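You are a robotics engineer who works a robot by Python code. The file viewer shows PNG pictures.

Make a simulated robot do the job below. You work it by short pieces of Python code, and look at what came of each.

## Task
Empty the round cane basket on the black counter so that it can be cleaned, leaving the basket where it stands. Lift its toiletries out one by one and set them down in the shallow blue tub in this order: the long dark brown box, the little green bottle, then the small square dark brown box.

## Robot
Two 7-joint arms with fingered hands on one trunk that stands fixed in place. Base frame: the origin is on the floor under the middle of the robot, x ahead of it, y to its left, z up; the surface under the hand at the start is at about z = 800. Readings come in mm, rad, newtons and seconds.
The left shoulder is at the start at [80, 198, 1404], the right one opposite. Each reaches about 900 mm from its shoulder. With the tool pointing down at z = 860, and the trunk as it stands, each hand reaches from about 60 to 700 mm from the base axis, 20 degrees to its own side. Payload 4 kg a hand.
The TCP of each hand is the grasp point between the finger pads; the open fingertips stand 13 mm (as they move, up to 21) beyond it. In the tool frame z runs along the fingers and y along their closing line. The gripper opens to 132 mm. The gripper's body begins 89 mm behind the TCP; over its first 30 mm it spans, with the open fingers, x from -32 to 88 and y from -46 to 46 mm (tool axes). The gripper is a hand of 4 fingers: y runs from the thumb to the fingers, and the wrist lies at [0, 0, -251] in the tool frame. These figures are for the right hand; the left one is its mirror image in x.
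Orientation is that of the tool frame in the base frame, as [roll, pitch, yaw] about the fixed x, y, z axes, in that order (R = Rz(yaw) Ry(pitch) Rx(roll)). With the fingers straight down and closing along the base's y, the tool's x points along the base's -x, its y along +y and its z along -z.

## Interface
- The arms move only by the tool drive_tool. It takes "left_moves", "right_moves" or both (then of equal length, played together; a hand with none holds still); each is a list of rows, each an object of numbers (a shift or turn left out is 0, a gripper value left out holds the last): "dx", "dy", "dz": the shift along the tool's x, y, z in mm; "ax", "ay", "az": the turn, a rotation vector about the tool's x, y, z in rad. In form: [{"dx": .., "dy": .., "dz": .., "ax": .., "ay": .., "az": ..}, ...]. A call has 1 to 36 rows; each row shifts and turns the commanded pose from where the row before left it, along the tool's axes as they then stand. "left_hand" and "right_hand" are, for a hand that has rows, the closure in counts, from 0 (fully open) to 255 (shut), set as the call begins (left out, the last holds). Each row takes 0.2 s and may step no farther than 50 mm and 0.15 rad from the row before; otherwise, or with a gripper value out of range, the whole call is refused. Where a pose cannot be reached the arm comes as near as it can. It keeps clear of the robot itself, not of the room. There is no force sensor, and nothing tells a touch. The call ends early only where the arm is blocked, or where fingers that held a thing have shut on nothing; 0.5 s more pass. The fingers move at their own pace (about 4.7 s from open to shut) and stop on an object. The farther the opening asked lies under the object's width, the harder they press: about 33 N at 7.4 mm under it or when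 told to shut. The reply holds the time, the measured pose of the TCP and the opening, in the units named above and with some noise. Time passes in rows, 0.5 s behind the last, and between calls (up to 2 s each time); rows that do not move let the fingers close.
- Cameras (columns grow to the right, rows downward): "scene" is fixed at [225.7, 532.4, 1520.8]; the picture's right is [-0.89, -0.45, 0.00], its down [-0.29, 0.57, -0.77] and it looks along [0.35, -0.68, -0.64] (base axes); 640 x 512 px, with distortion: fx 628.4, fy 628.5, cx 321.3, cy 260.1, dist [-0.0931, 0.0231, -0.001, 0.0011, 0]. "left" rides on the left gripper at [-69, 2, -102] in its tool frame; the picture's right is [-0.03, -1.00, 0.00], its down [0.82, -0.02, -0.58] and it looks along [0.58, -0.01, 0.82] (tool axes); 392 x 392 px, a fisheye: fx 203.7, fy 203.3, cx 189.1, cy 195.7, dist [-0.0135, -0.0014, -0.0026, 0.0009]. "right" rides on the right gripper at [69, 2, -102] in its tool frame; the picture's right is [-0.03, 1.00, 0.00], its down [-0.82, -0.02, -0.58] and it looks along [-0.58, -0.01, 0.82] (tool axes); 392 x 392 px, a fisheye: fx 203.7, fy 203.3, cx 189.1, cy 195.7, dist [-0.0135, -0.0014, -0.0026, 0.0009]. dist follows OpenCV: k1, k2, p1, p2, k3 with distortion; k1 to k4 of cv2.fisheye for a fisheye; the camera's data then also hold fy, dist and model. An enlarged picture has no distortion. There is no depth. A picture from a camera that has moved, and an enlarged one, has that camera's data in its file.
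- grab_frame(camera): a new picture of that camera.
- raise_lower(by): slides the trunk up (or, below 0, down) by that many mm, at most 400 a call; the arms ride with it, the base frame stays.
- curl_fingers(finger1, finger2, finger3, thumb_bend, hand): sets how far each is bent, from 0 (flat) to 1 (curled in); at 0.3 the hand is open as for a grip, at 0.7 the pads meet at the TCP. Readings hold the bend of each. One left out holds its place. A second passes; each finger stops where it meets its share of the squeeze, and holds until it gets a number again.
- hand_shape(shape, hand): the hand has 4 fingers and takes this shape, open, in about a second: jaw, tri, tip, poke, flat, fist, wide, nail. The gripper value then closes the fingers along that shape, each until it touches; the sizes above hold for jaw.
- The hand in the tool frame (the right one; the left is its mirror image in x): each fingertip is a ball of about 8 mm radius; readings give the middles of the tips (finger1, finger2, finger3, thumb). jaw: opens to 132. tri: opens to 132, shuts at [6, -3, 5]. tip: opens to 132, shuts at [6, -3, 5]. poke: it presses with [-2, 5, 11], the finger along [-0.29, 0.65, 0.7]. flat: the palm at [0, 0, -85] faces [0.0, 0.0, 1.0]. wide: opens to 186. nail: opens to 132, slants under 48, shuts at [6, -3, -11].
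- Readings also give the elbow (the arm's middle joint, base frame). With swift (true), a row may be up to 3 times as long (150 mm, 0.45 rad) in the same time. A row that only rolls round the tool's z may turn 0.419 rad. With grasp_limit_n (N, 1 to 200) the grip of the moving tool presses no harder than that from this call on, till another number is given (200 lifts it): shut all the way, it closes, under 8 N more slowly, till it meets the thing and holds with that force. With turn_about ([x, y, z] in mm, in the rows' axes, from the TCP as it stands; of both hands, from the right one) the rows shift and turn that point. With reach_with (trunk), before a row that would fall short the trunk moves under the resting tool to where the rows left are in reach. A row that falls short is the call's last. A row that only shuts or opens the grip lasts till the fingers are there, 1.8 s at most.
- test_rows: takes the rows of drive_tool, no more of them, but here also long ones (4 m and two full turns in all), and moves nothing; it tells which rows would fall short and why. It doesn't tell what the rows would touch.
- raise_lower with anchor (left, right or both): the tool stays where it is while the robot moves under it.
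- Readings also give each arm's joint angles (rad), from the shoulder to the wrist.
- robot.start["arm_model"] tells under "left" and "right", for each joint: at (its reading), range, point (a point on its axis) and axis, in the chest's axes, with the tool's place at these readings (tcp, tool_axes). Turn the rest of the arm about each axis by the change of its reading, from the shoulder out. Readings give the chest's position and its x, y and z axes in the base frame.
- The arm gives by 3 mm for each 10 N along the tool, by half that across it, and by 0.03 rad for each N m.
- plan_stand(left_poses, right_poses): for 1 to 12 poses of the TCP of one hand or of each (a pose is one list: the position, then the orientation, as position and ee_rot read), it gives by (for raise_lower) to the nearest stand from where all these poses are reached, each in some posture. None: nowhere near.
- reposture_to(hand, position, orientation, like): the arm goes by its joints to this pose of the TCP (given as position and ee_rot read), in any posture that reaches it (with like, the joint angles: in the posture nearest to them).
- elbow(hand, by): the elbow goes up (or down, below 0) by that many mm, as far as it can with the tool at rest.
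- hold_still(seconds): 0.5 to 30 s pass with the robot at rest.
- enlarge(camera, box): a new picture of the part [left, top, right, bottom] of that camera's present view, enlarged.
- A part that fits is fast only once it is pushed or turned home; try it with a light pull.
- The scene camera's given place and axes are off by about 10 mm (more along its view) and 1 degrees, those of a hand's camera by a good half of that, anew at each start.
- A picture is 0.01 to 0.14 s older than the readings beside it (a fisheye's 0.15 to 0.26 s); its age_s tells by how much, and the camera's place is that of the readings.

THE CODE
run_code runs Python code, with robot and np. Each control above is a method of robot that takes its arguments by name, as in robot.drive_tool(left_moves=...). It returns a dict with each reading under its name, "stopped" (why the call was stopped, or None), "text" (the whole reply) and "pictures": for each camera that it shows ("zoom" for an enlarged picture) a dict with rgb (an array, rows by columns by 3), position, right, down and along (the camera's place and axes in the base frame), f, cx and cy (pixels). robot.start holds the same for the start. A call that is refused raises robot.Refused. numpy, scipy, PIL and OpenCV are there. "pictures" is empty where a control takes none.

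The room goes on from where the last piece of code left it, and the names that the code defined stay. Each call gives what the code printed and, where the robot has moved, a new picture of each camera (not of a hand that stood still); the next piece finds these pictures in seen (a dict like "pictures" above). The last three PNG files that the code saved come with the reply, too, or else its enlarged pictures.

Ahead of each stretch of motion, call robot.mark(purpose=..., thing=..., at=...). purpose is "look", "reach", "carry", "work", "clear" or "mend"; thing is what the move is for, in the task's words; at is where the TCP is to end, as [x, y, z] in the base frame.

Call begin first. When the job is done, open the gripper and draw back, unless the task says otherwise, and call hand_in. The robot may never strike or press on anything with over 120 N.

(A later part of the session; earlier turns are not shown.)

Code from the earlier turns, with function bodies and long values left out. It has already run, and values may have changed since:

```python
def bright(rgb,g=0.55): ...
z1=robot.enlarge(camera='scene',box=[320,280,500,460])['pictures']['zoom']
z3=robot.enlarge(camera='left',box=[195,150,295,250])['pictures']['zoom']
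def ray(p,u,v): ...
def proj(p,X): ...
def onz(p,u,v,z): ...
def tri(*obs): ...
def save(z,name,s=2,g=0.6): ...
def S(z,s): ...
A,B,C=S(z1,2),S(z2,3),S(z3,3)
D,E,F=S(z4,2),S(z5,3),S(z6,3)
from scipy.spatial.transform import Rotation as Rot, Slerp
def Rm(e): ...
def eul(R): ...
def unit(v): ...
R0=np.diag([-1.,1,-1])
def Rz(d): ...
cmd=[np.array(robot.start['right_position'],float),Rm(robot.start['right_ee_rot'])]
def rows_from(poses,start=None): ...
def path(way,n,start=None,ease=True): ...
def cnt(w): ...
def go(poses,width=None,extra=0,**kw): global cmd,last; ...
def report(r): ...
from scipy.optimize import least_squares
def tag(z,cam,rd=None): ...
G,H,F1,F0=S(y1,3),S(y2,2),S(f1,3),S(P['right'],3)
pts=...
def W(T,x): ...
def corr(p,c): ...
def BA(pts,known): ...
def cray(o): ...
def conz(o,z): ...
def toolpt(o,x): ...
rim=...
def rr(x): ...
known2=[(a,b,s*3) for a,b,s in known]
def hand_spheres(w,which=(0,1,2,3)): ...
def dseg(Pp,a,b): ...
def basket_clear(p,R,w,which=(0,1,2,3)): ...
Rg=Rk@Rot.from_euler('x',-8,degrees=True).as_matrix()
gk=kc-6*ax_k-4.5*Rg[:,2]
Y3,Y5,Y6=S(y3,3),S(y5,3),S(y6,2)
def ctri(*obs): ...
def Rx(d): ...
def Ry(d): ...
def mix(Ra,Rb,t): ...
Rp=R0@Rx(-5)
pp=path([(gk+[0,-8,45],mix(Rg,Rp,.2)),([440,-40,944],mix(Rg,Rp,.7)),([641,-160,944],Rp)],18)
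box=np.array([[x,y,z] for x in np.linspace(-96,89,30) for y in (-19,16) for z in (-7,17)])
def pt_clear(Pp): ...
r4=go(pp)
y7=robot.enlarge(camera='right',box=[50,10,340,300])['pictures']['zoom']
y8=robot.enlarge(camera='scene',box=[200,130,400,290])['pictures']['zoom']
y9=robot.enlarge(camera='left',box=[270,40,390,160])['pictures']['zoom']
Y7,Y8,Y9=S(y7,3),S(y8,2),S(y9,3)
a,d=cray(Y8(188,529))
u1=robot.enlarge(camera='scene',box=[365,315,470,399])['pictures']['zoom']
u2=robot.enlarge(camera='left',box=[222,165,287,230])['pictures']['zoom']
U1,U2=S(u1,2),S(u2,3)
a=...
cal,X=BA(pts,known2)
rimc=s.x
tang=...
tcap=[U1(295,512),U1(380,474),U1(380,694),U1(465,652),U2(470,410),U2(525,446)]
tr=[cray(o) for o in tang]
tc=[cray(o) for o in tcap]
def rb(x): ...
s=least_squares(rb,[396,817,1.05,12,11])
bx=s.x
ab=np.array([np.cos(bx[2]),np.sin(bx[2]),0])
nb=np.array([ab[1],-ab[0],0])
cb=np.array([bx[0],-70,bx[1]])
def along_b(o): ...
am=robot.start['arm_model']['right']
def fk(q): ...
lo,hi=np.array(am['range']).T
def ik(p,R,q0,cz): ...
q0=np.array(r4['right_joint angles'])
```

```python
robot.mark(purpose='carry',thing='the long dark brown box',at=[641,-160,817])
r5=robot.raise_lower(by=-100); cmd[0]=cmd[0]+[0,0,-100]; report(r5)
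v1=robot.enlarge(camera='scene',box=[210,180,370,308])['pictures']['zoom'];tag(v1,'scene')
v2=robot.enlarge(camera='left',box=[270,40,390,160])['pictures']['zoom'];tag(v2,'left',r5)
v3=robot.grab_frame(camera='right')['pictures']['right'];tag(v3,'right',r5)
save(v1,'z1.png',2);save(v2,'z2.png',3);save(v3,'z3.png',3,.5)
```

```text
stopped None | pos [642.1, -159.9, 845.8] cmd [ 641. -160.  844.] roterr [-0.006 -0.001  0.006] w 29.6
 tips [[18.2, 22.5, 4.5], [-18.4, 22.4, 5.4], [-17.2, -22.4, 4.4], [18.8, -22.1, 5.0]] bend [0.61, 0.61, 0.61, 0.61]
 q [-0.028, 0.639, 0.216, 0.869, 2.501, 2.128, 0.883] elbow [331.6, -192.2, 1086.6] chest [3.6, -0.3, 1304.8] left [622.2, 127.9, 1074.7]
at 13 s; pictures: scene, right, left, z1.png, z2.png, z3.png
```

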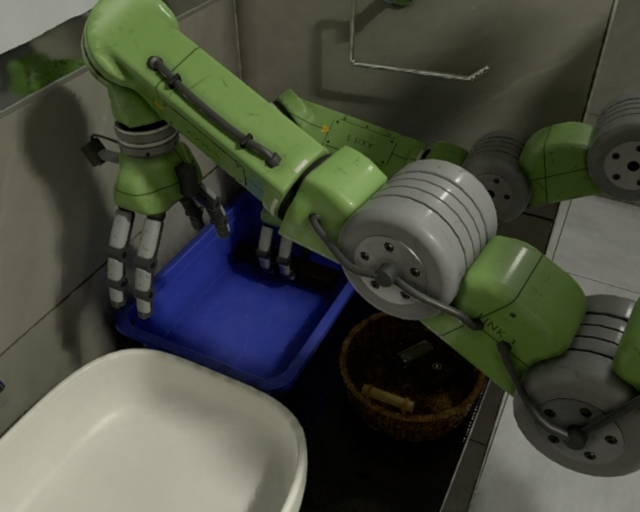

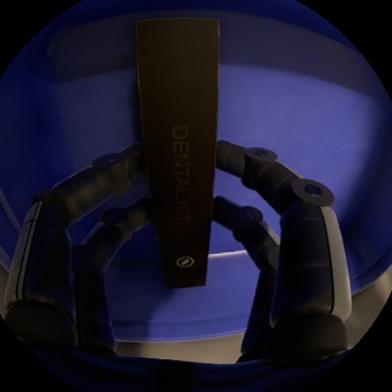

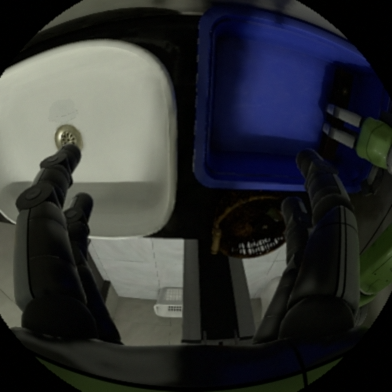

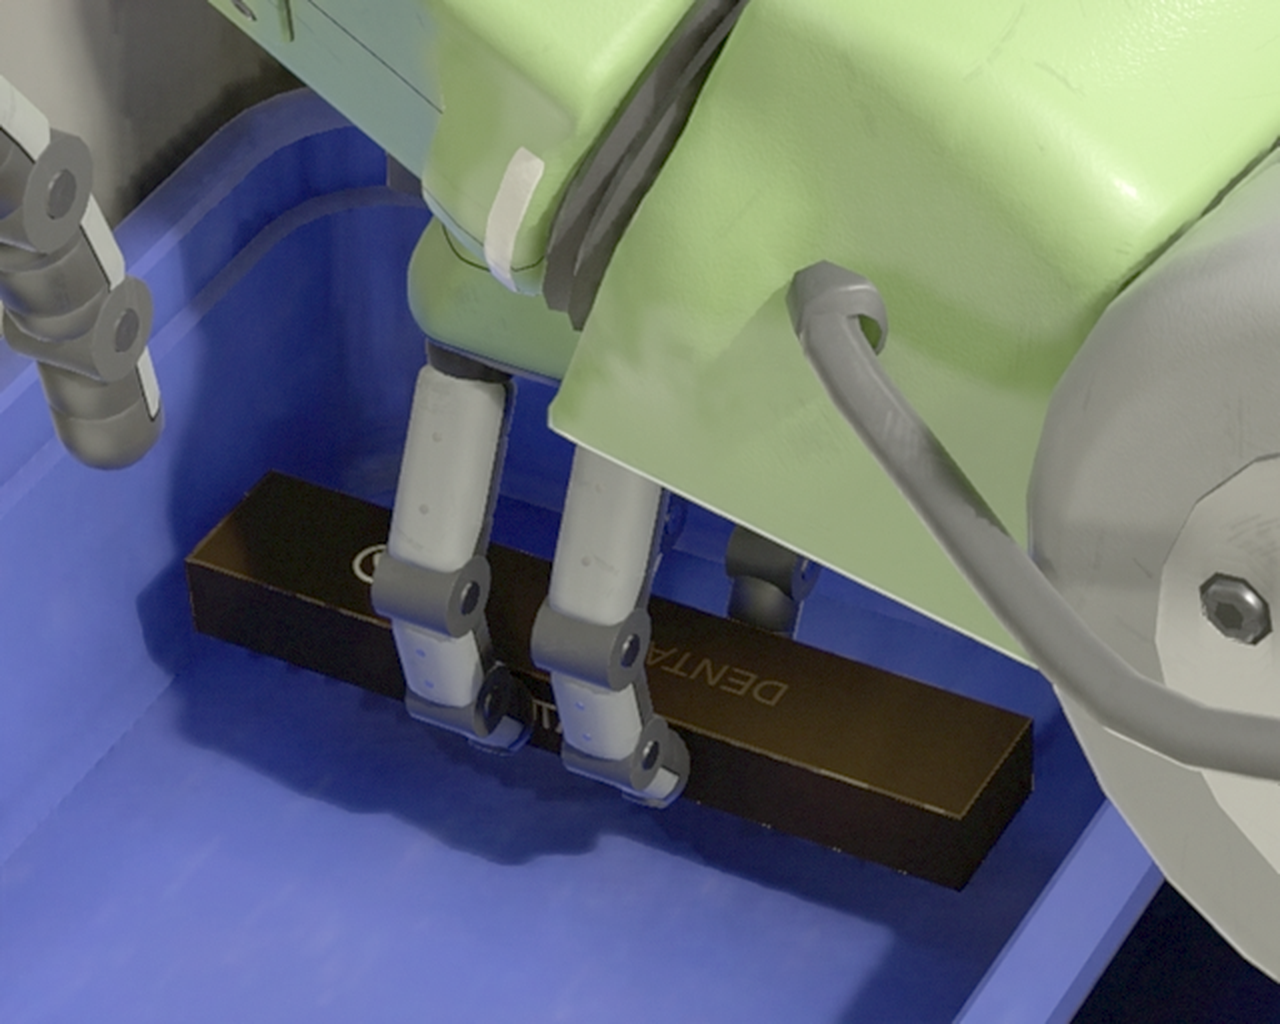

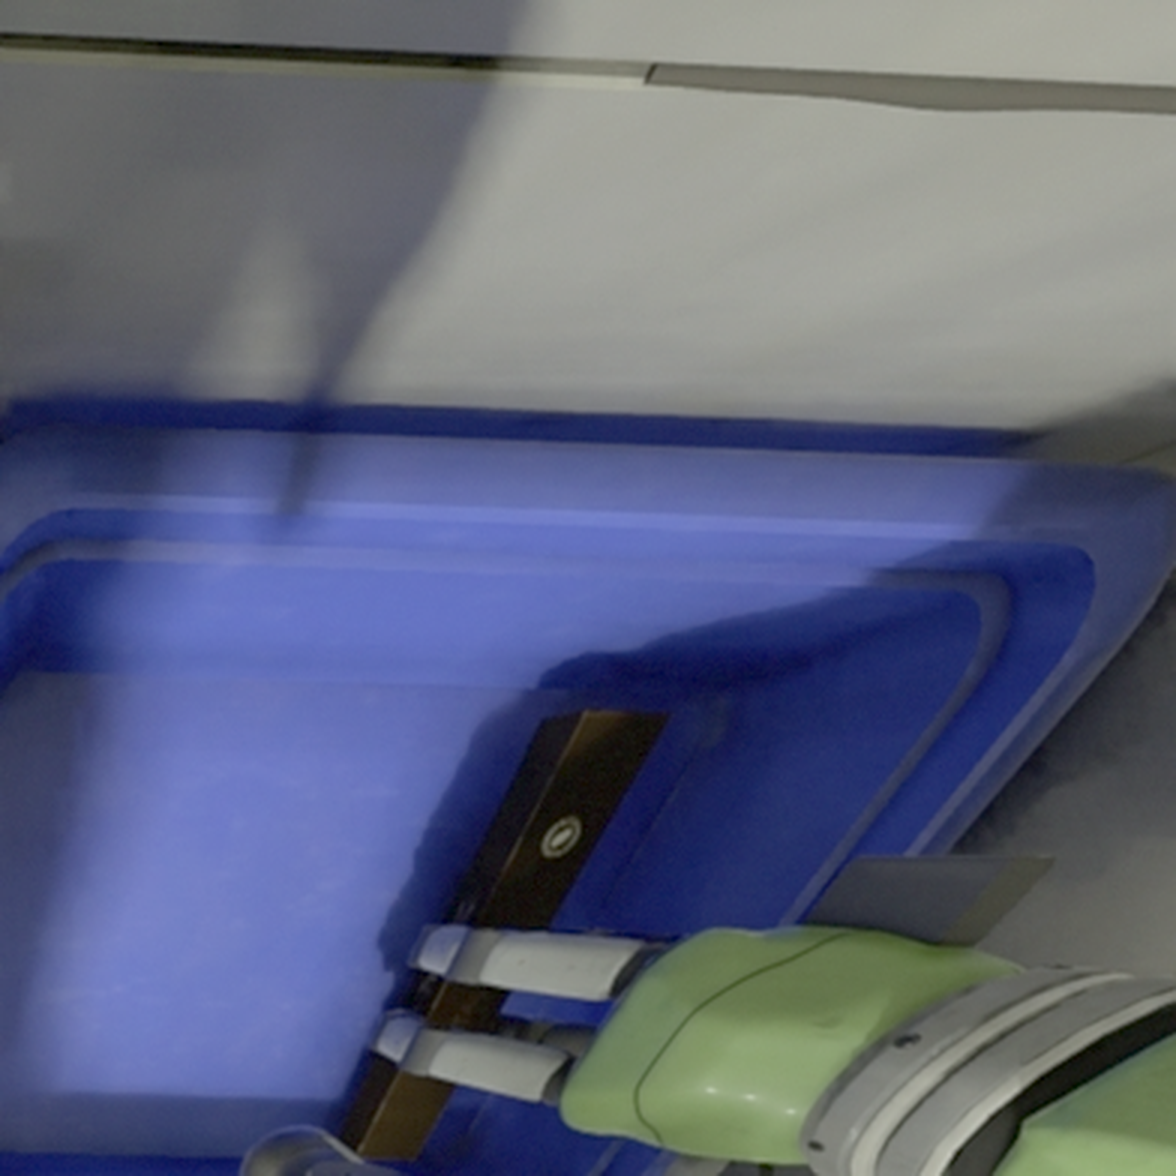

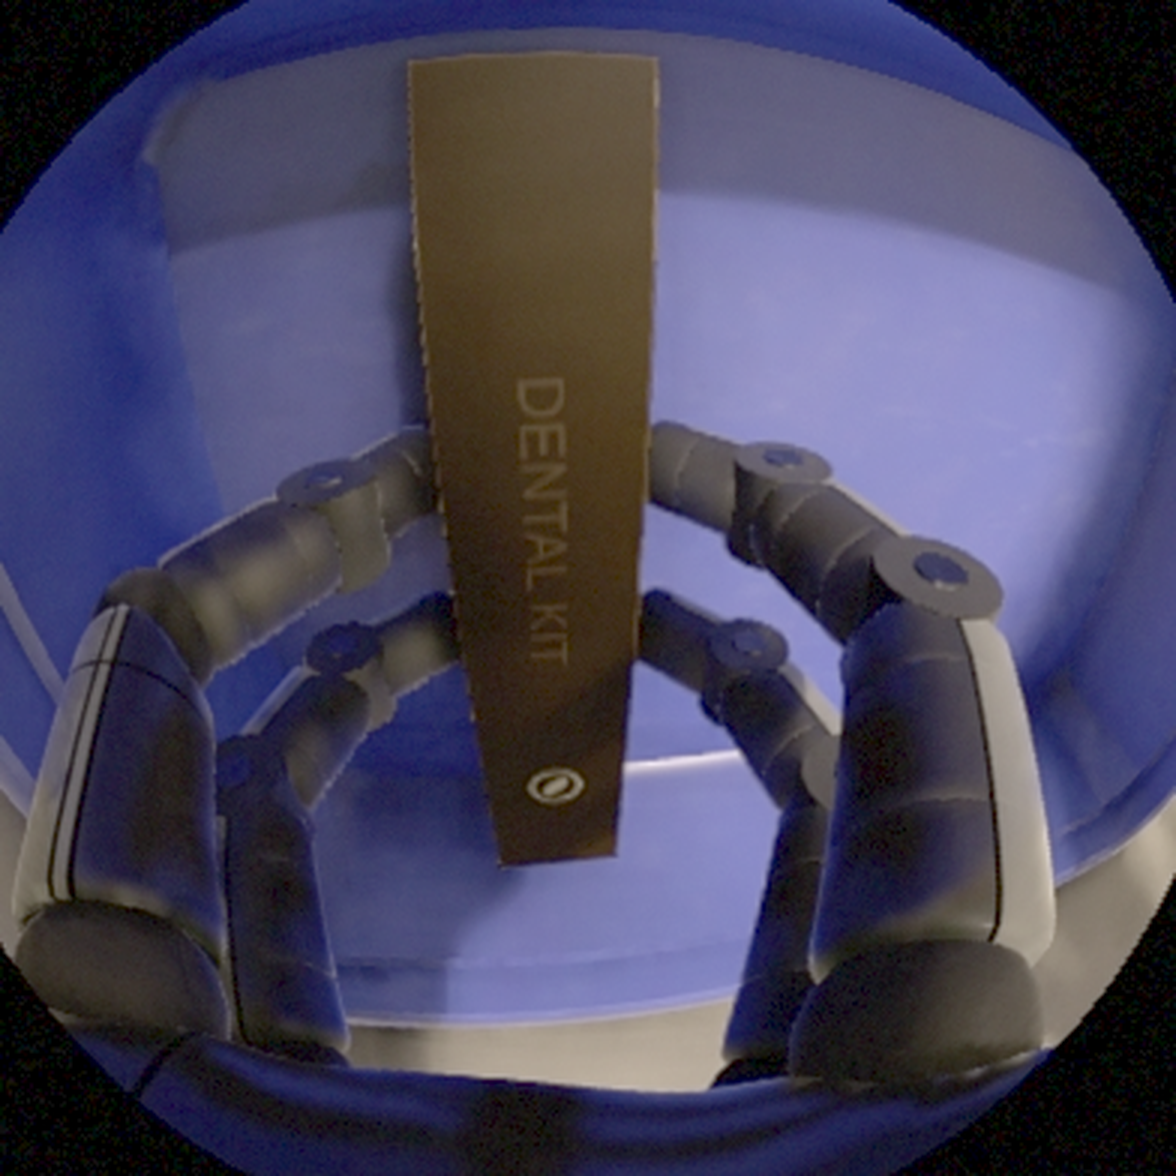

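```python
V1,V2,V3=S(v1,2),S(v2,3),S(v3,3)
for zz in (798,802,806):
  print(zz,[(n,conz(o,zz).round(1)[:2]) for n,o in [('-y l',V2(650,828)),('-y sc',D(900,352)),('-y r',V3(185,350)),('near l',V2(150,1153)),('near r',V3(800,52))]])
tgt=cmd[0]+[0,0,816.5-r5['right_position'][2]]
r6=go(path([(tgt,Rp@Rx(1))],6))
v1=robot.enlarge(camera='scene',box=[220,210,350,314])['pictures']['zoom'];tag(v1,'scene')
v2=robot.enlarge(camera='left',box=[290,55,380,145])['pictures']['zoom'];tag(v2,'left',r6)
v4=robot.grab_frame(camera='right')['pictures']['right'];tag(v4,'right',r6)
save(v1,'z1.png',2);save(v2,'z2.png',3);save(v4,'z3.png',3,.5)
```

```text
798 [('-y l', array([ 704.4, -250.7])), ('-y sc', array([ 645.4, -253.7])), ('-y r', array([ 596.4, -249.1])), ('near l', array([530.9, -50.6])), ('near r', array([529.5, -98.2]))]
802 [('-y l', array([ 704.1, -246.7])), ('-y sc', array([ 643.1, -249.3])), ('-y r', array([ 595.9, -246.7])), ('near l', array([532.5, -48.7])), ('near r', array([ 530.9, -100. ]))]
806 [('-y l', array([ 703.9, -242.6])), ('-y sc', array([ 640.8, -245. ])), ('-y r', array([ 595.3, -244.3])), ('near l', array([534.2, -46.8])), ('near r', array([ 532.2, -101.9]))]
stopped None | pos [642.0, -158.7, 819.7] cmd [ 641.  -160.   814.7] roterr [-0.003 -0.005  0.003] w 30.0
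 tips [[18.2, 22.5, 4.5], [-18.4, 22.4, 5.4], [-17.2, -22.4, 4.4], [19.0, -21.5, 5.3]] bend [0.61, 0.61, 0.61, 0.61]
 q [-0.037, 0.672, 0.148, 0.824, 2.552, 2.002, 0.953] elbow [333.8, -188.7, 1084.7] chest [2.9, -0.0, 1303.9] left [622.6, 126.8, 1075.6]
at 15 s; pictures: scene, right, z1.png, z2.png, z3.png
```

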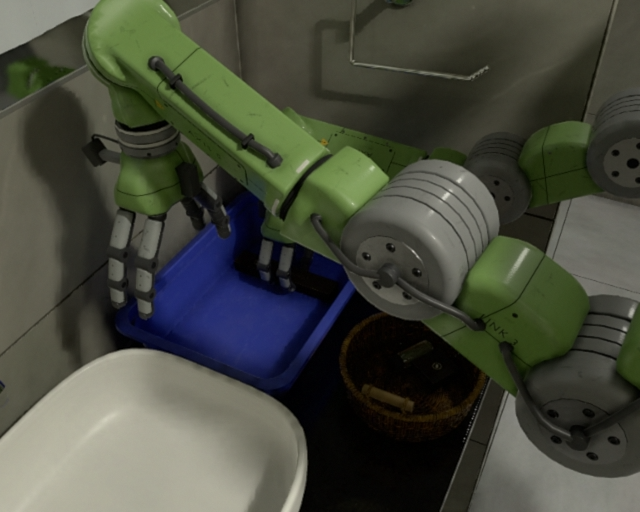

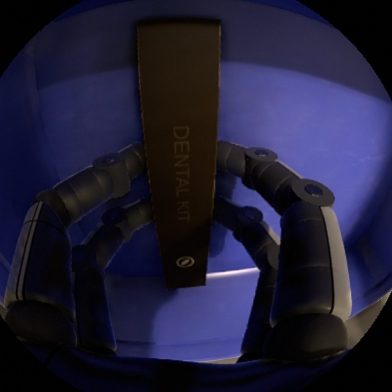

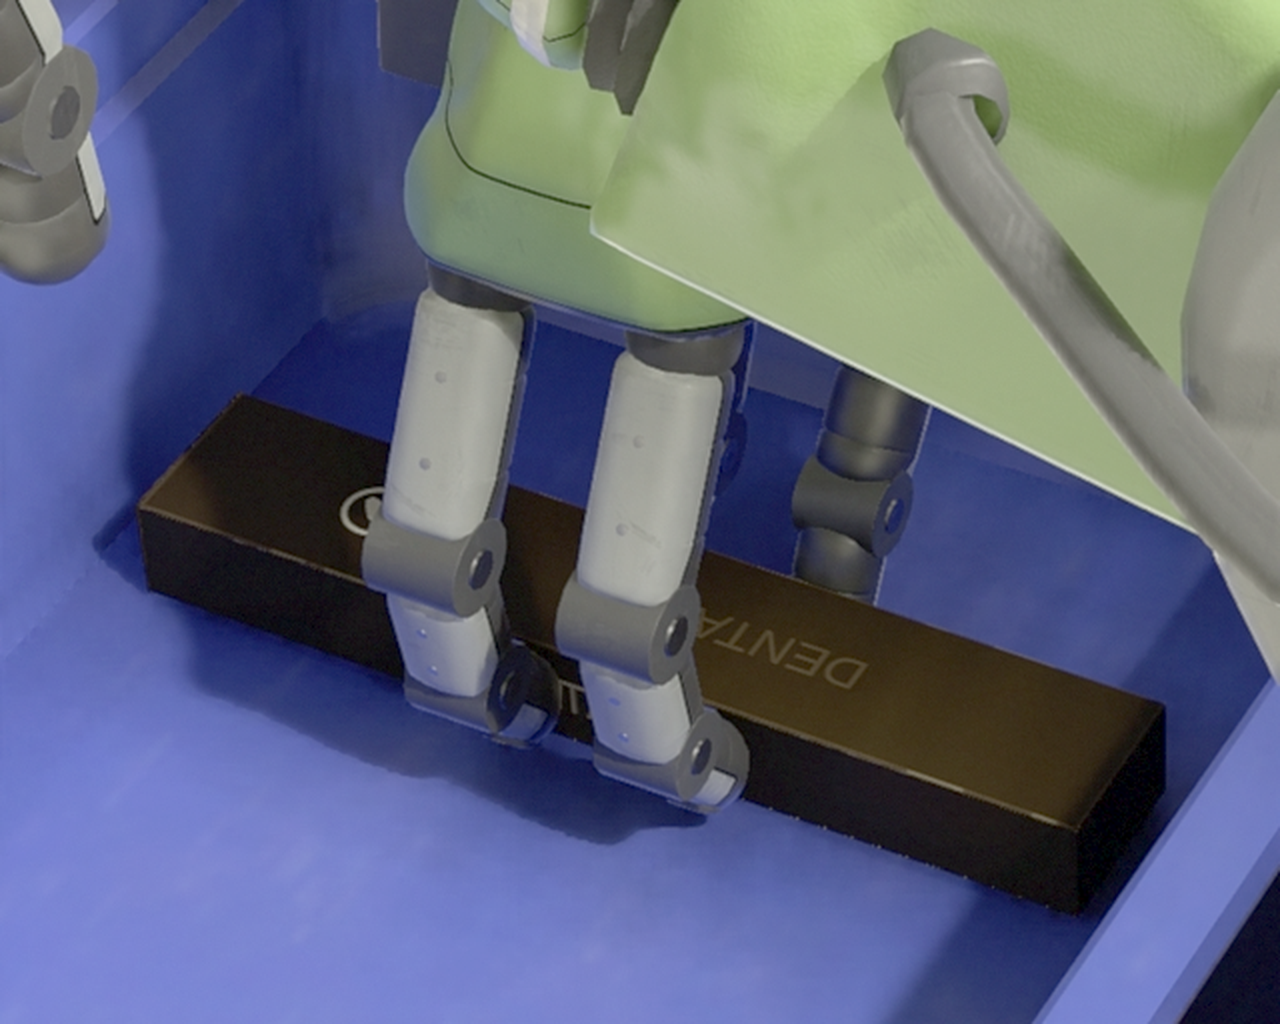

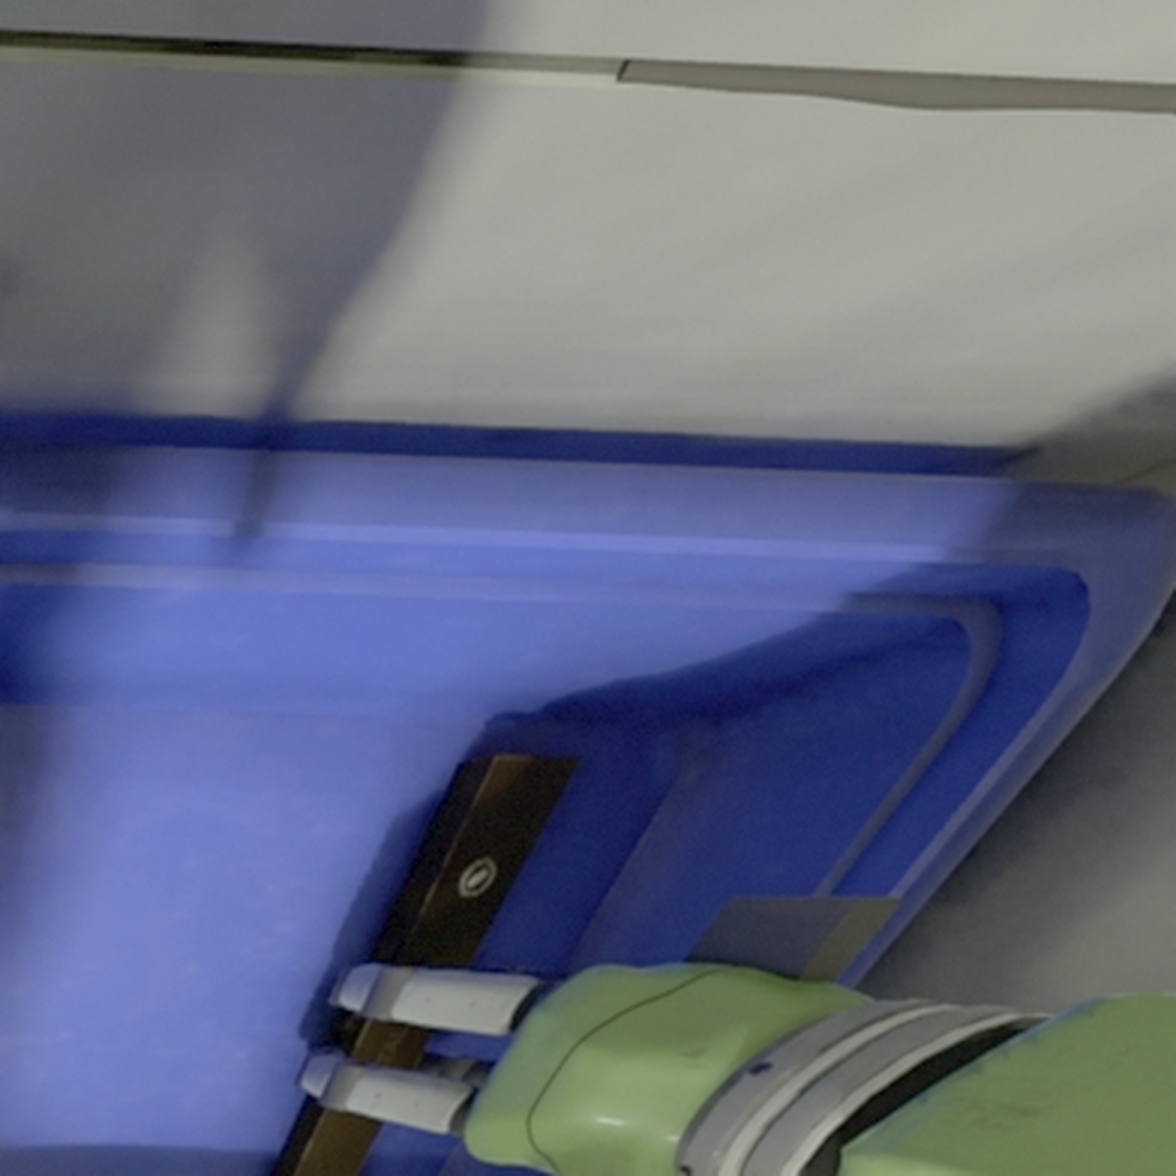

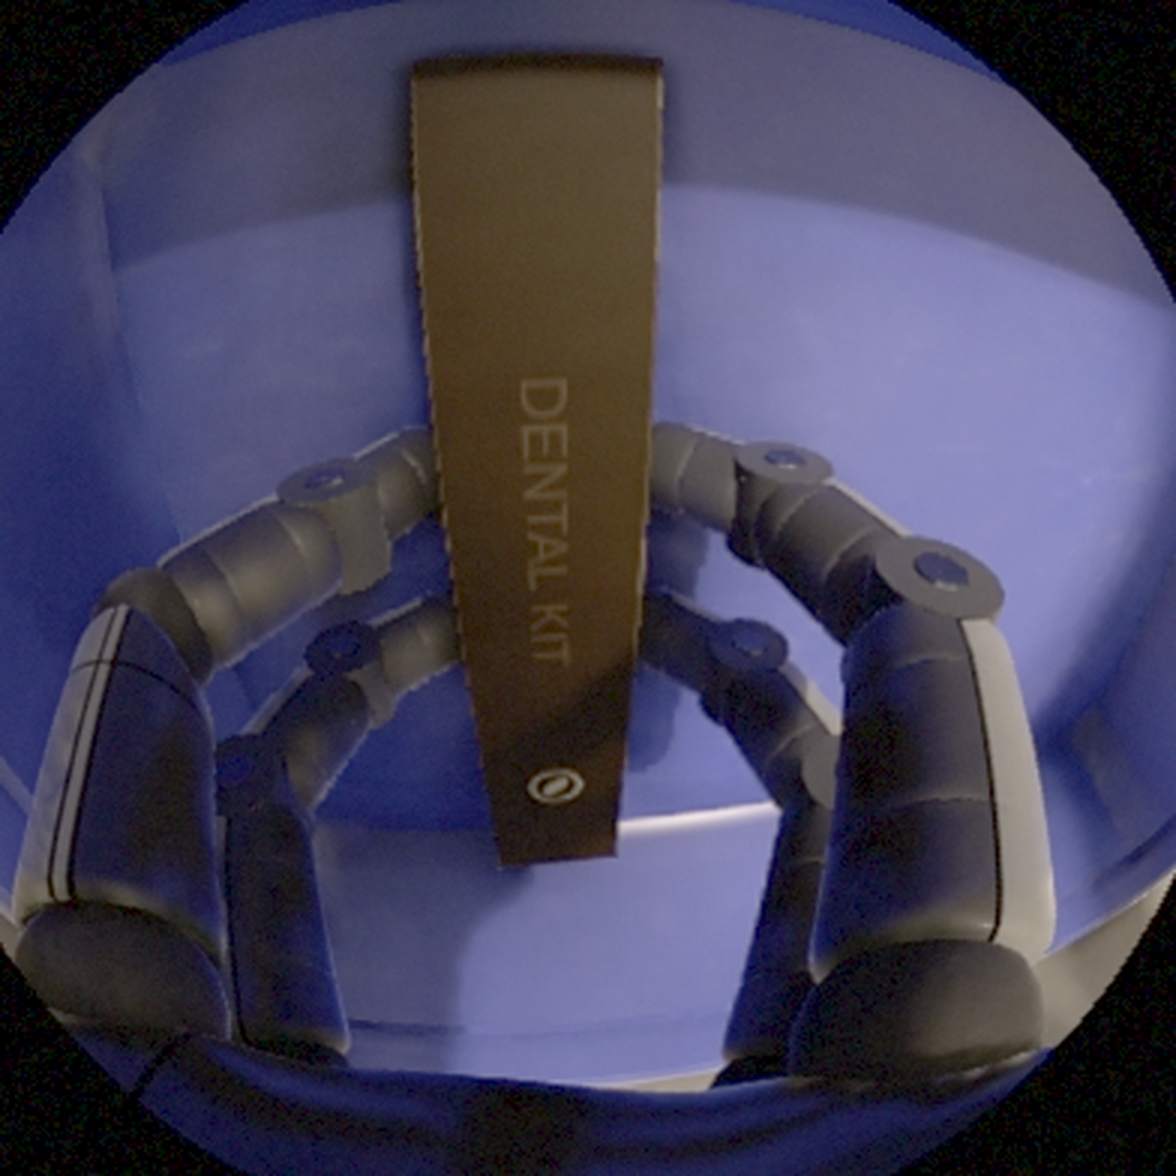

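```python
yawb=np.degrees(bx[2])
def bottle_pose(roll,o,a=8.5,pitch=0,dz=0):
    R=Rz(yawb)@R0@Ry(pitch)@Rx(roll)
    return cb+a*ab+[0,0,dz]-R@np.array([18,-o,5]),R
for roll,o,pitch in [(9,8,0),(9,8,3),(9,8,-3),(10,9,0),(8,9,0),(12,8,0)]:
    g,R=bottle_pose(roll,o,pitch=pitch); ws=[2*(26-o-8),4,4,2*(26+o-8)]
    print(roll,o,pitch,g.round(1),R[:,2],np.min([basket_clear(g-t*R[:,2],R,ws) for t in range(0,80,4)],axis=0))
gb,Rb=bottle_pose(9,8)
preb=gb-75*Rb[:,2]
p0=cmd[0]+[0,0,4]
first=[(cmd[0]+[0,0,k],cmd[1]) for k in (2,3,3.5,4)]
pp=first+path([(p0+[-3,0,60],cmd[1]),([560,-115,928],mix(cmd[1],Rb,.35)),([465,-65,925],mix(cmd[1],Rb,.85)),(preb,Rb)],18,start=(p0,cmd[1]))
print([(p.round().tolist(),basket_clear(p,R,48).min()) for p,R in pp])
t=robot.test_rows(right_moves=rows_from(pp))['text'];print(t)
if t.startswith('every') and Rb[:,2]@nb>0:
    robot.mark(purpose='clear',thing='the long dark brown box',at=[float(x) for x in p0])
    go(pp[:3],width=47)
    robot.mark(purpose='reach',thing='the little green bottle',at=[float(x) for x in gb])
    r7=go(pp[4:])
    w1=robot.enlarge(camera='right',box=[100,10,290,200])['pictures']['zoom'];tag(w1,'right',r7)
    w2=robot.enlarge(camera='scene',box=[340,290,490,410])['pictures']['zoom'];tag(w2,'scene')
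    w3=robot.enlarge(camera='left',box=[205,170,305,270])['pictures']['zoom'];tag(w3,'left',r7)
    save(w1,'z1.png',3,.5);save(w2,'z2.png',2);save(w3,'z3.png',3)
```

```text
9 8 0 [402.7 -43.  821.3] [ 0.131 -0.085 -0.988] [ 5.8  7.1 37.9 20.2 -0.7]
9 8 3 [402.8 -42.9 820.4] [ 0.103 -0.128 -0.986] [ 4.9  7.1 34.  25.6 -1.3]
9 8 -3 [402.6 -43.2 822.3] [ 0.159 -0.041 -0.986] [ 5.4  6.9 41.5 14.7 -0.7]
10 9 0 [401.8 -42.5 821. ] [ 0.146 -0.094 -0.985] [ 7.5  7.9 36.4 21.  -1.2]
8 9 0 [401.9 -42.5 821.4] [ 0.117 -0.075 -0.99 ] [ 5.6  6.9 38.2 20.  -0.3]
12 8 0 [402.6 -42.9 820.9] [ 0.175 -0.113 -0.978] [ 8.7  8.7 35.1 21.7 -2. ]
[([641.0, -160.0, 817.0], np.float64(-4.8)), ([641.0, -160.0, 818.0], np.float64(-3.8)), ([641.0, -160.0, 818.0], np.float64(-3.3)), ([641.0, -160.0, 819.0], np.float64(-2.8)), ([641.0, -160.0, 828.0], np.float64(6.5)), ([641.0, -160.0, 842.0], np.float64(20.8)), ([640.0, -160.0, 860.0], np.float64(38.3)), ([638.0, -160.0, 877.0], np.float64(55.7)), ([631.0, -156.0, 893.0], np.float64(71.7)), ([611.0, -145.0, 910.0], np.float64(88.7)), ([583.0, -129.0, 923.0], np.float64(101.0)), ([558.0, -114.0, 928.0], np.float64(77.6)), ([538.0, -103.0, 928.0], np.float64(59.8)), ([520.0, -93.0, 927.0], np.float64(46.9)), ([502.0, -83.0, 927.0], np.float64(40.1)), ([483.0, -74.0, 926.0], np.float64(39.3)), ([464.0, -65.0, 925.0], np.float64(40.1)), ([445.0, -57.0, 921.0], np.float64(41.5)), ([427.0, -49.0, 913.0], np.float64(34.0)), ([412.0, -44.0, 905.0], np.float64(30.9)), ([400.0, -39.0, 899.0], np.float64(33.0)), ([393.0, -37.0, 895.0], np.float64(36.3))]
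every row is in reach
right fingertips at the last pose, as now bent (base frame): [[364.0, -39.0, 887.0], [384.0, -9.0, 887.0], [422.0, -33.0, 894.0], [401.0, -64.0, 894.0]]
stopped None | pos [641.2, -159.3, 820.2] cmd [ 641.  -160.   818.2] roterr [-0.005 -0.005  0.003] w 47.8
 tips [[18.2, 31.8, 5.3], [-17.4, 31.1, 6.1], [-17.9, -31.1, 4.0], [18.5, -32.5, 5.5]] bend [0.56, 0.56, 0.56, 0.55]
 q [-0.035, 0.66, 0.157, 0.836, 2.546, 2.014, 0.946] elbow [332.9, -188.3, 1083.1] chest [3.5, 0.0, 1304.0] left [622.4, 127.7, 1074.8]
stopped None | pos [392.6, -36.5, 897.0] cmd [392.8 -36.7 895.4] roterr [ 0.002 -0.006  0.003] w 46.6
 tips [[18.2, 31.8, 5.3], [-17.7, 31.4, 4.8], [-17.9, -31.7, 4.7], [19.7, -30.8, 5.3]] bend [0.56, 0.56, 0.56, 0.56]
 q [-0.585, -0.476, 1.047, 1.491, 1.888, 2.635, -0.003] elbow [115.4, -171.9, 1033.2] chest [2.4, -0.1, 1305.5] left [622.5, 127.7, 1074.6]
at 20 s; pictures: scene, right, z1.png, z2.png, z3.png
```

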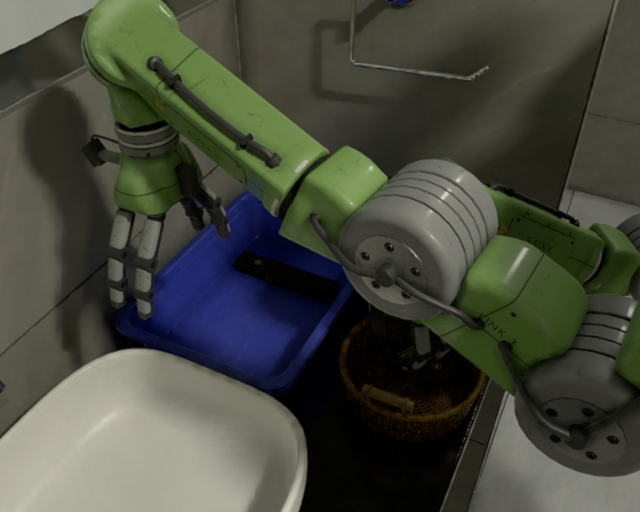

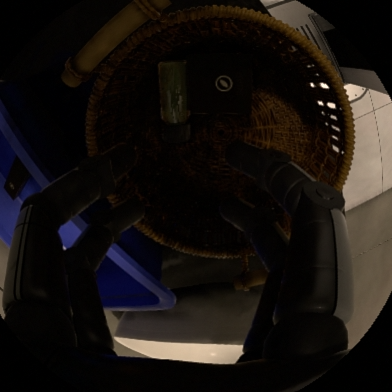

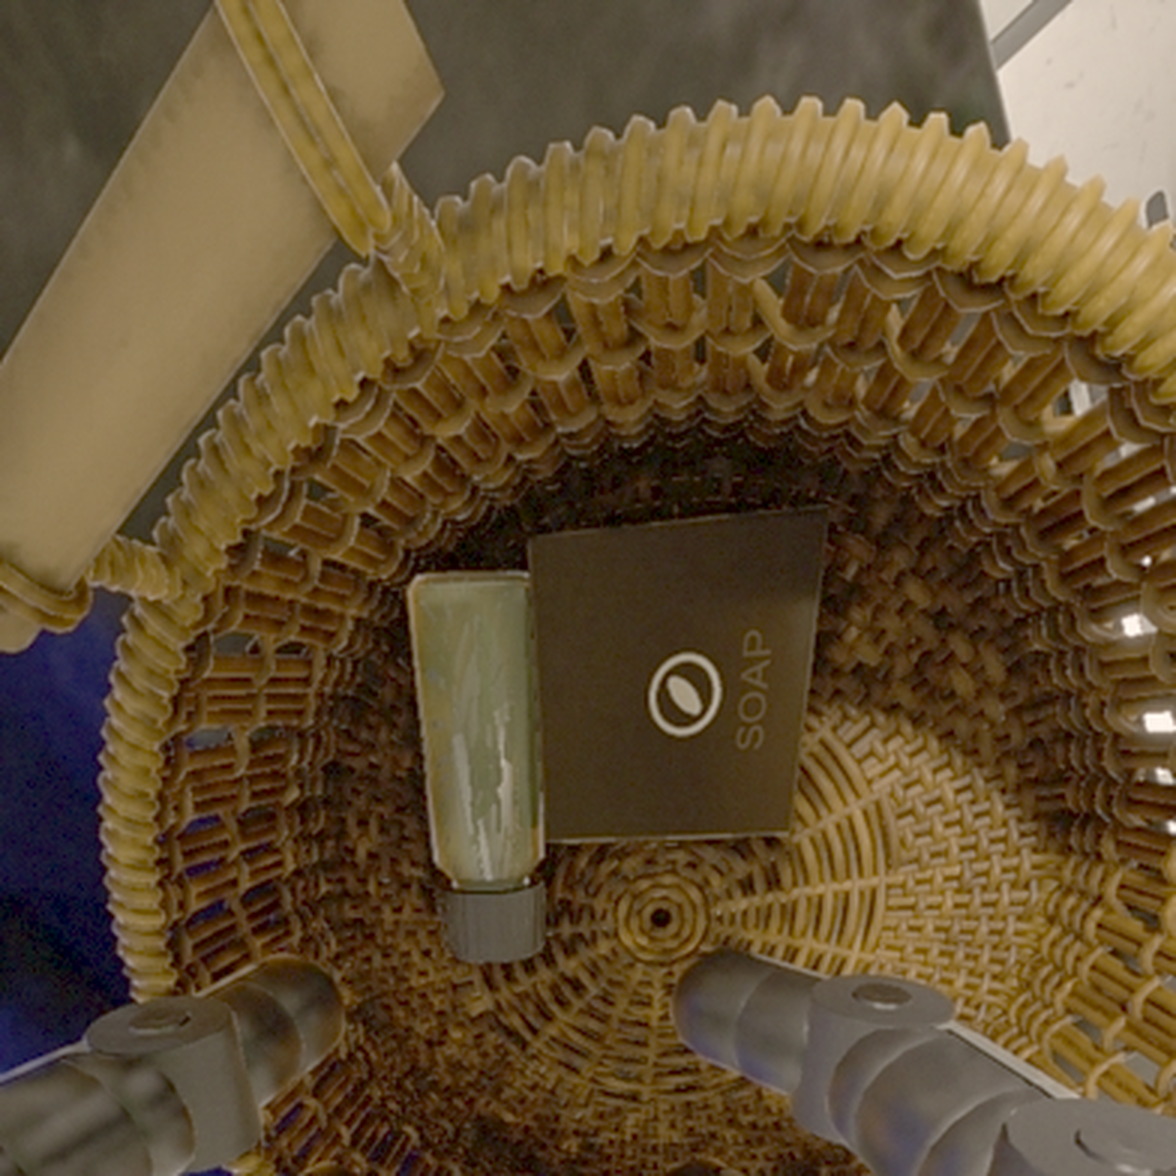

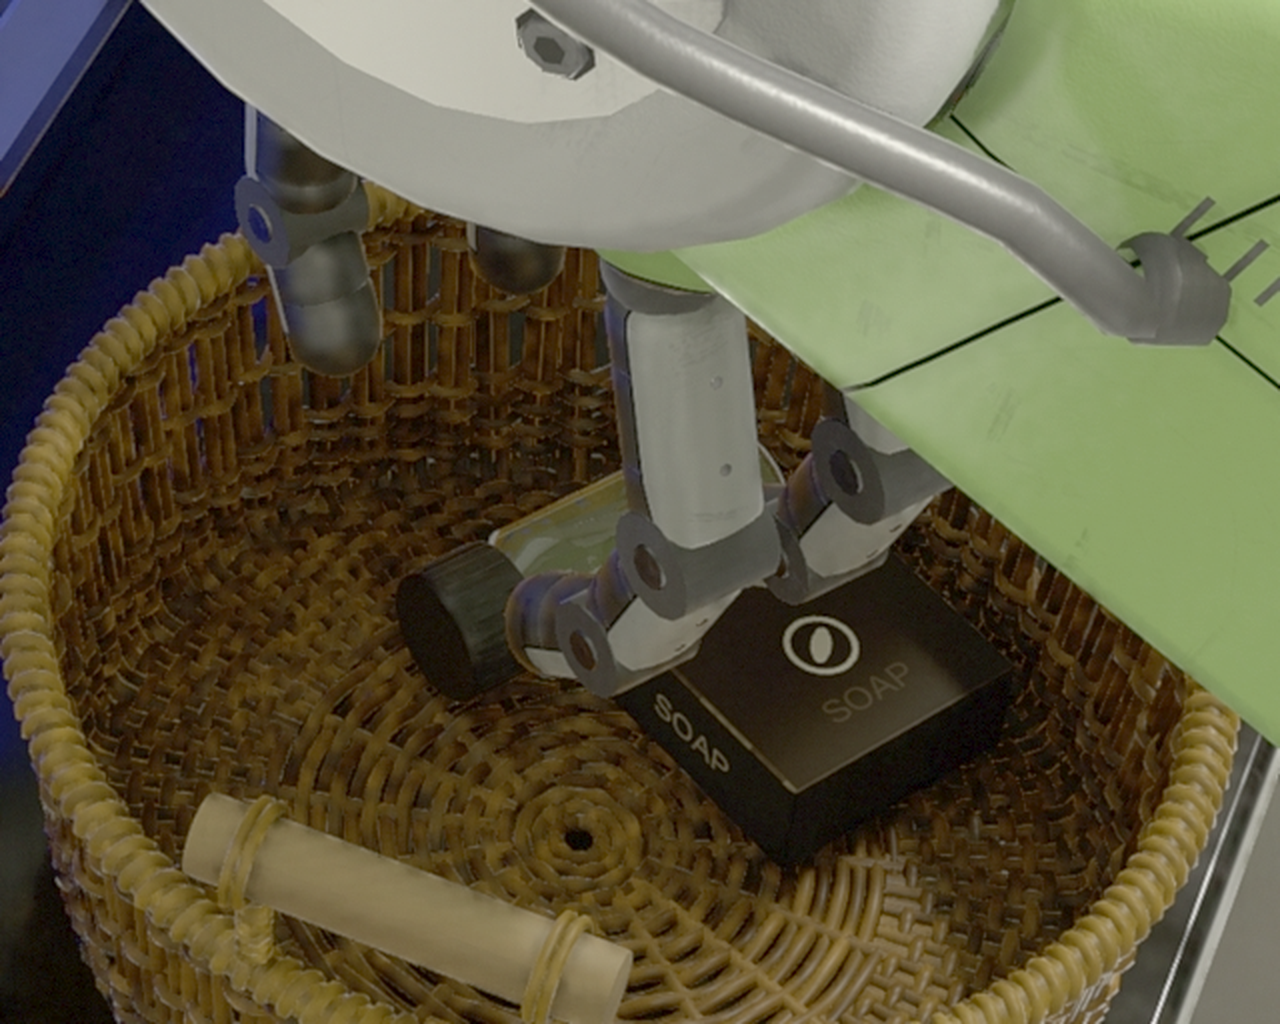

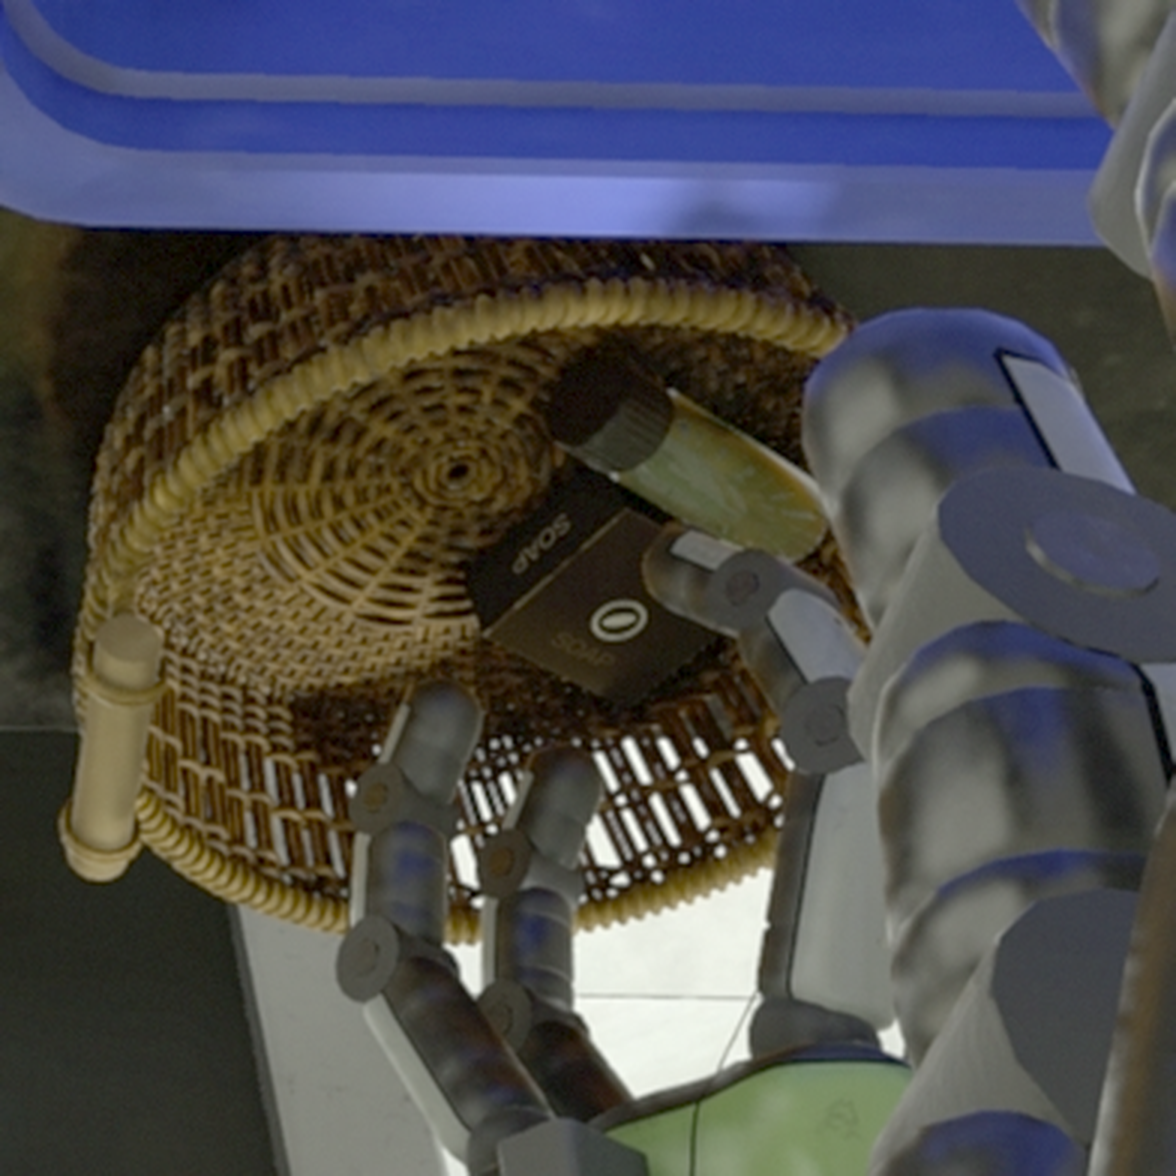

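```python
W1,W2,W3=S(w1,3),S(w2,2),S(w3,3)
def bc_(p): return np.array([(p-cb)@ab,(p-cb)@nb,p[2]]).round(1)
for n,o,z in [('s1',W1(546,843),826),('s2',W1(787,833),826),('s3',W1(828,506),826.3),('s4',W1(529,537),826.3),('bc',W1(660,917),803.5),('cap L',W1(443,900),817.7),('cap R',W1(545,900),817.7),('cap top near',W1(497,893),829.7),('cap top far',W1(499,962),829.7),('body L',W1(409,590),817.7),('body L2',W1(433,860),817.7)]:
    print(n,bc_(conz(o,z)), bc_(X[n]) if n in X else '')
T7=w1['T']
for k,o in [('s1',W1(546,843)),('s2',W1(787,833)),('s3',W1(828,506)),('s4',W1(529,537)),('bc',W1(660,917)),('soaplogo',W1(685,695))]: pts[k].append(o)
known2+=[(W(T7,[-18,-31.4,5]),W2(335,330),1.5),(W(T7,[-18,31.4,5]),W2(556,622),1.5),(W(T7,[-18,31.4,5]),W3(442,720),1.5),(W(T7,[18,31.4,5]),W3(562,785),1.5),(W(T7,[-18,-31.4,5]),W3(685,568),1.5)]
cal,X=BA(pts,known2)
tr=[cray(o) for o in tang+[W1(409,590),W1(433,860)]]; tc=[cray(o) for o in tcap+[W1(443,900),W1(545,900)]]
s=least_squares(rb,[396,817,1.05,12,11]); print(s.x,s.fun.round(1)); bx=s.x
ab=np.array([np.cos(bx[2]),np.sin(bx[2]),0]); nb=np.array([ab[1],-ab[0],0]); cb=np.array([bx[0],-70,bx[1]]); yawb=np.degrees(bx[2])
rays=[cray(o) for o in rim]; rimc=least_squares(rr,[376,-31,870,97]).x; print(rimc)
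for n,o,z in [('s1',W1(546,843),X['s1'][2]),('s2',W1(787,833),X['s2'][2]),('cap L',W1(443,900),cb[2]),('cap R',W1(545,900),cb[2]),('cap top near',W1(497,893),cb[2]+12),('cap top far',W1(499,962),cb[2]+12)]:
    print(n,bc_(conz(o,z)), bc_(X[n]) if n in X else '')
print(toolpt(W1(732,1005),18),toolpt(W1(285,1012),18))
```

```text
s1 [ -4.  -11.5 826. ] [ -4.3 -14.8 826. ]
s2 [ -6.6 -60.3 826. ] [ -6.8 -63.6 825.9]
s3 [-55.8 -58.5 826.3] [-55.5 -61.5 826.5]
s4 [-53.7  -9.5 826.3] [-52.9 -12.3 826.6]
bc [ 17.6 -36.1 803.5] [ 17.9 -39.6 803.4]
cap L [ 10.8  14.8 817.7] 
cap R [ 10.2  -9.7 817.7] 
cap top near [  5.5  -1.2 829.7] 
cap top far [ 20.9  -0.8 829.7] 
body L [-47.5  15.7 817.7] 
body L2 [  1.8  16.3 817.7] 
cam [[-5.376 -3.234 -2.85  -0.001  0.004  0.006]
 [ 3.38   1.179 10.96   0.004 -0.001 -0.013]
 [ 2.363  3.099  8.851 -0.001  0.001  0.004]]
res [0.9 0.5 0.4 0.6 0.3 1.1 1.  1.4 0.5 0.4 0.3 2.3 1.9 0.7 0.5 1.7 0.7 1.2
 0.6 0.4 0.9 0.3 0.6 0.2 0.3 0.9 0.7 0.4 1.  1.3 0.5 0.3 1.  1.8 0.1 0.8
 0.9 1.8 0.3 0.3 0.5 1.3 1.6 2.4 0.3 1.7 1.3 0.1 0.1 0.7 1.3 0.6 0.2 0.6
 0.5 1.4 0.8 2.  0.3 0.5 1.1 0.4 0.4 0.2 0.7 0.6 0.9 0.7 1.5 0.1 0.1 0.6
 0.6 0.7 0.7 0.2 0.2 0.4 0.4 0.2 0.2 0.4 0.2 0.2 0.3 0.3 0.5 0.2 0.5 0.6
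 0.8 0.5 0.6 0.5 0.8 0.7 1.3]
[397.302 818.763   0.999  12.562  11.939] [-0.1 -0.3 -0.1 -0.2 -0.1  0.2  0.5 -0.2 -0.  -0.3  0.6 -0.1  0.9 -0.7
 -0.1  0.3  0.  -0.2 -0.2  0.2  0.3 -0.8  0.5]
[375.782 -31.879 866.911  96.366]
s1 [ -2.3 -14.5 827. ] [ -2.4 -14.6 827. ]
s2 [ -4.7 -62.8 826.6] [ -4.9 -63.1 826.6]
cap L [ 12.4  11.6 818.8] 
cap R [ 11.8 -12.7 818.8] 
cap top near [  7.1  -4.3 830.8] 
cap top far [ 22.4  -3.9 830.8] 
[18.  31.   8.9] [ 18.  -35.7   8.5]
at 20 s; pictures: none, as the robot has not moved
```

```python
def bend(y): return round(0.3+0.4*(74-y)/66,3)
gb,Rb=bottle_pose(9,8,a=11.5,dz=-1.0); gb=gb+0.8*nb
robot.mark(purpose='reach',thing='the little green bottle',at=[float(x) for x in gb])
r8=robot.curl_fingers(finger1=bend(18),finger2=bend(11),finger3=bend(11),thumb_bend=bend(34),hand='right'); report(r8)
tips=np.array(r8['right_fingertips'])
cmd[0]=cmd[0]+0.8*((np.array(r7['right_position'])+np.array(r8['right_position']))/2-cmd[0])
if abs(tips[0,1]-18)<3 and abs(tips[3,1]+34)<3:
    r9=go(path([(gb,Rb)],9))
    w4=robot.enlarge(camera='right',box=[100,30,280,210])['pictures']['zoom'];tag(w4,'right',r9)
    w5=robot.enlarge(camera='scene',box=[340,290,490,410])['pictures']['zoom'];tag(w5,'scene')
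    w6=robot.enlarge(camera='left',box=[215,180,295,260])['pictures']['zoom'];tag(w6,'left',r9)
    save(w4,'z1.png',3,.5);save(w5,'z2.png',2);save(w6,'z3.png',3)
```

```text
stopped None | pos [392.6, -36.6, 897.0] cmd [392.8 -36.7 895.4] roterr [-0.    -0.002  0.005] w 39.0
 tips [[18.0, 20.1, 4.8], [-19.0, 18.8, 6.7], [-18.2, -20.3, 6.4], [19.3, -34.4, 5.0]] bend [0.63, 0.63, 0.62, 0.54]
 q [-0.583, -0.476, 1.049, 1.491, 1.888, 2.637, -0.005] elbow [115.4, -171.9, 1033.2] chest [2.6, -0.1, 1305.5] left [622.5, 127.7, 1074.6]
stopped None | pos [405.9, -39.6, 821.5] cmd [406.6 -40.9 821.5] roterr [-0.    -0.002  0.007] w 37.9
 tips [[17.8, 18.7, 5.3], [-17.8, 12.3, 5.3], [-18.0, -11.9, 5.4], [19.3, -34.4, 5.0]] bend [0.64, 0.68, 0.68, 0.54]
 q [-0.552, -0.333, 0.712, 1.531, 2.14, 2.321, 0.23] elbow [113.9, -175.4, 1003.8] chest [2.5, 0.4, 1305.0] left [621.9, 127.9, 1074.8]
at 23 s; pictures: scene, right, z1.png, z2.png, z3.png
```

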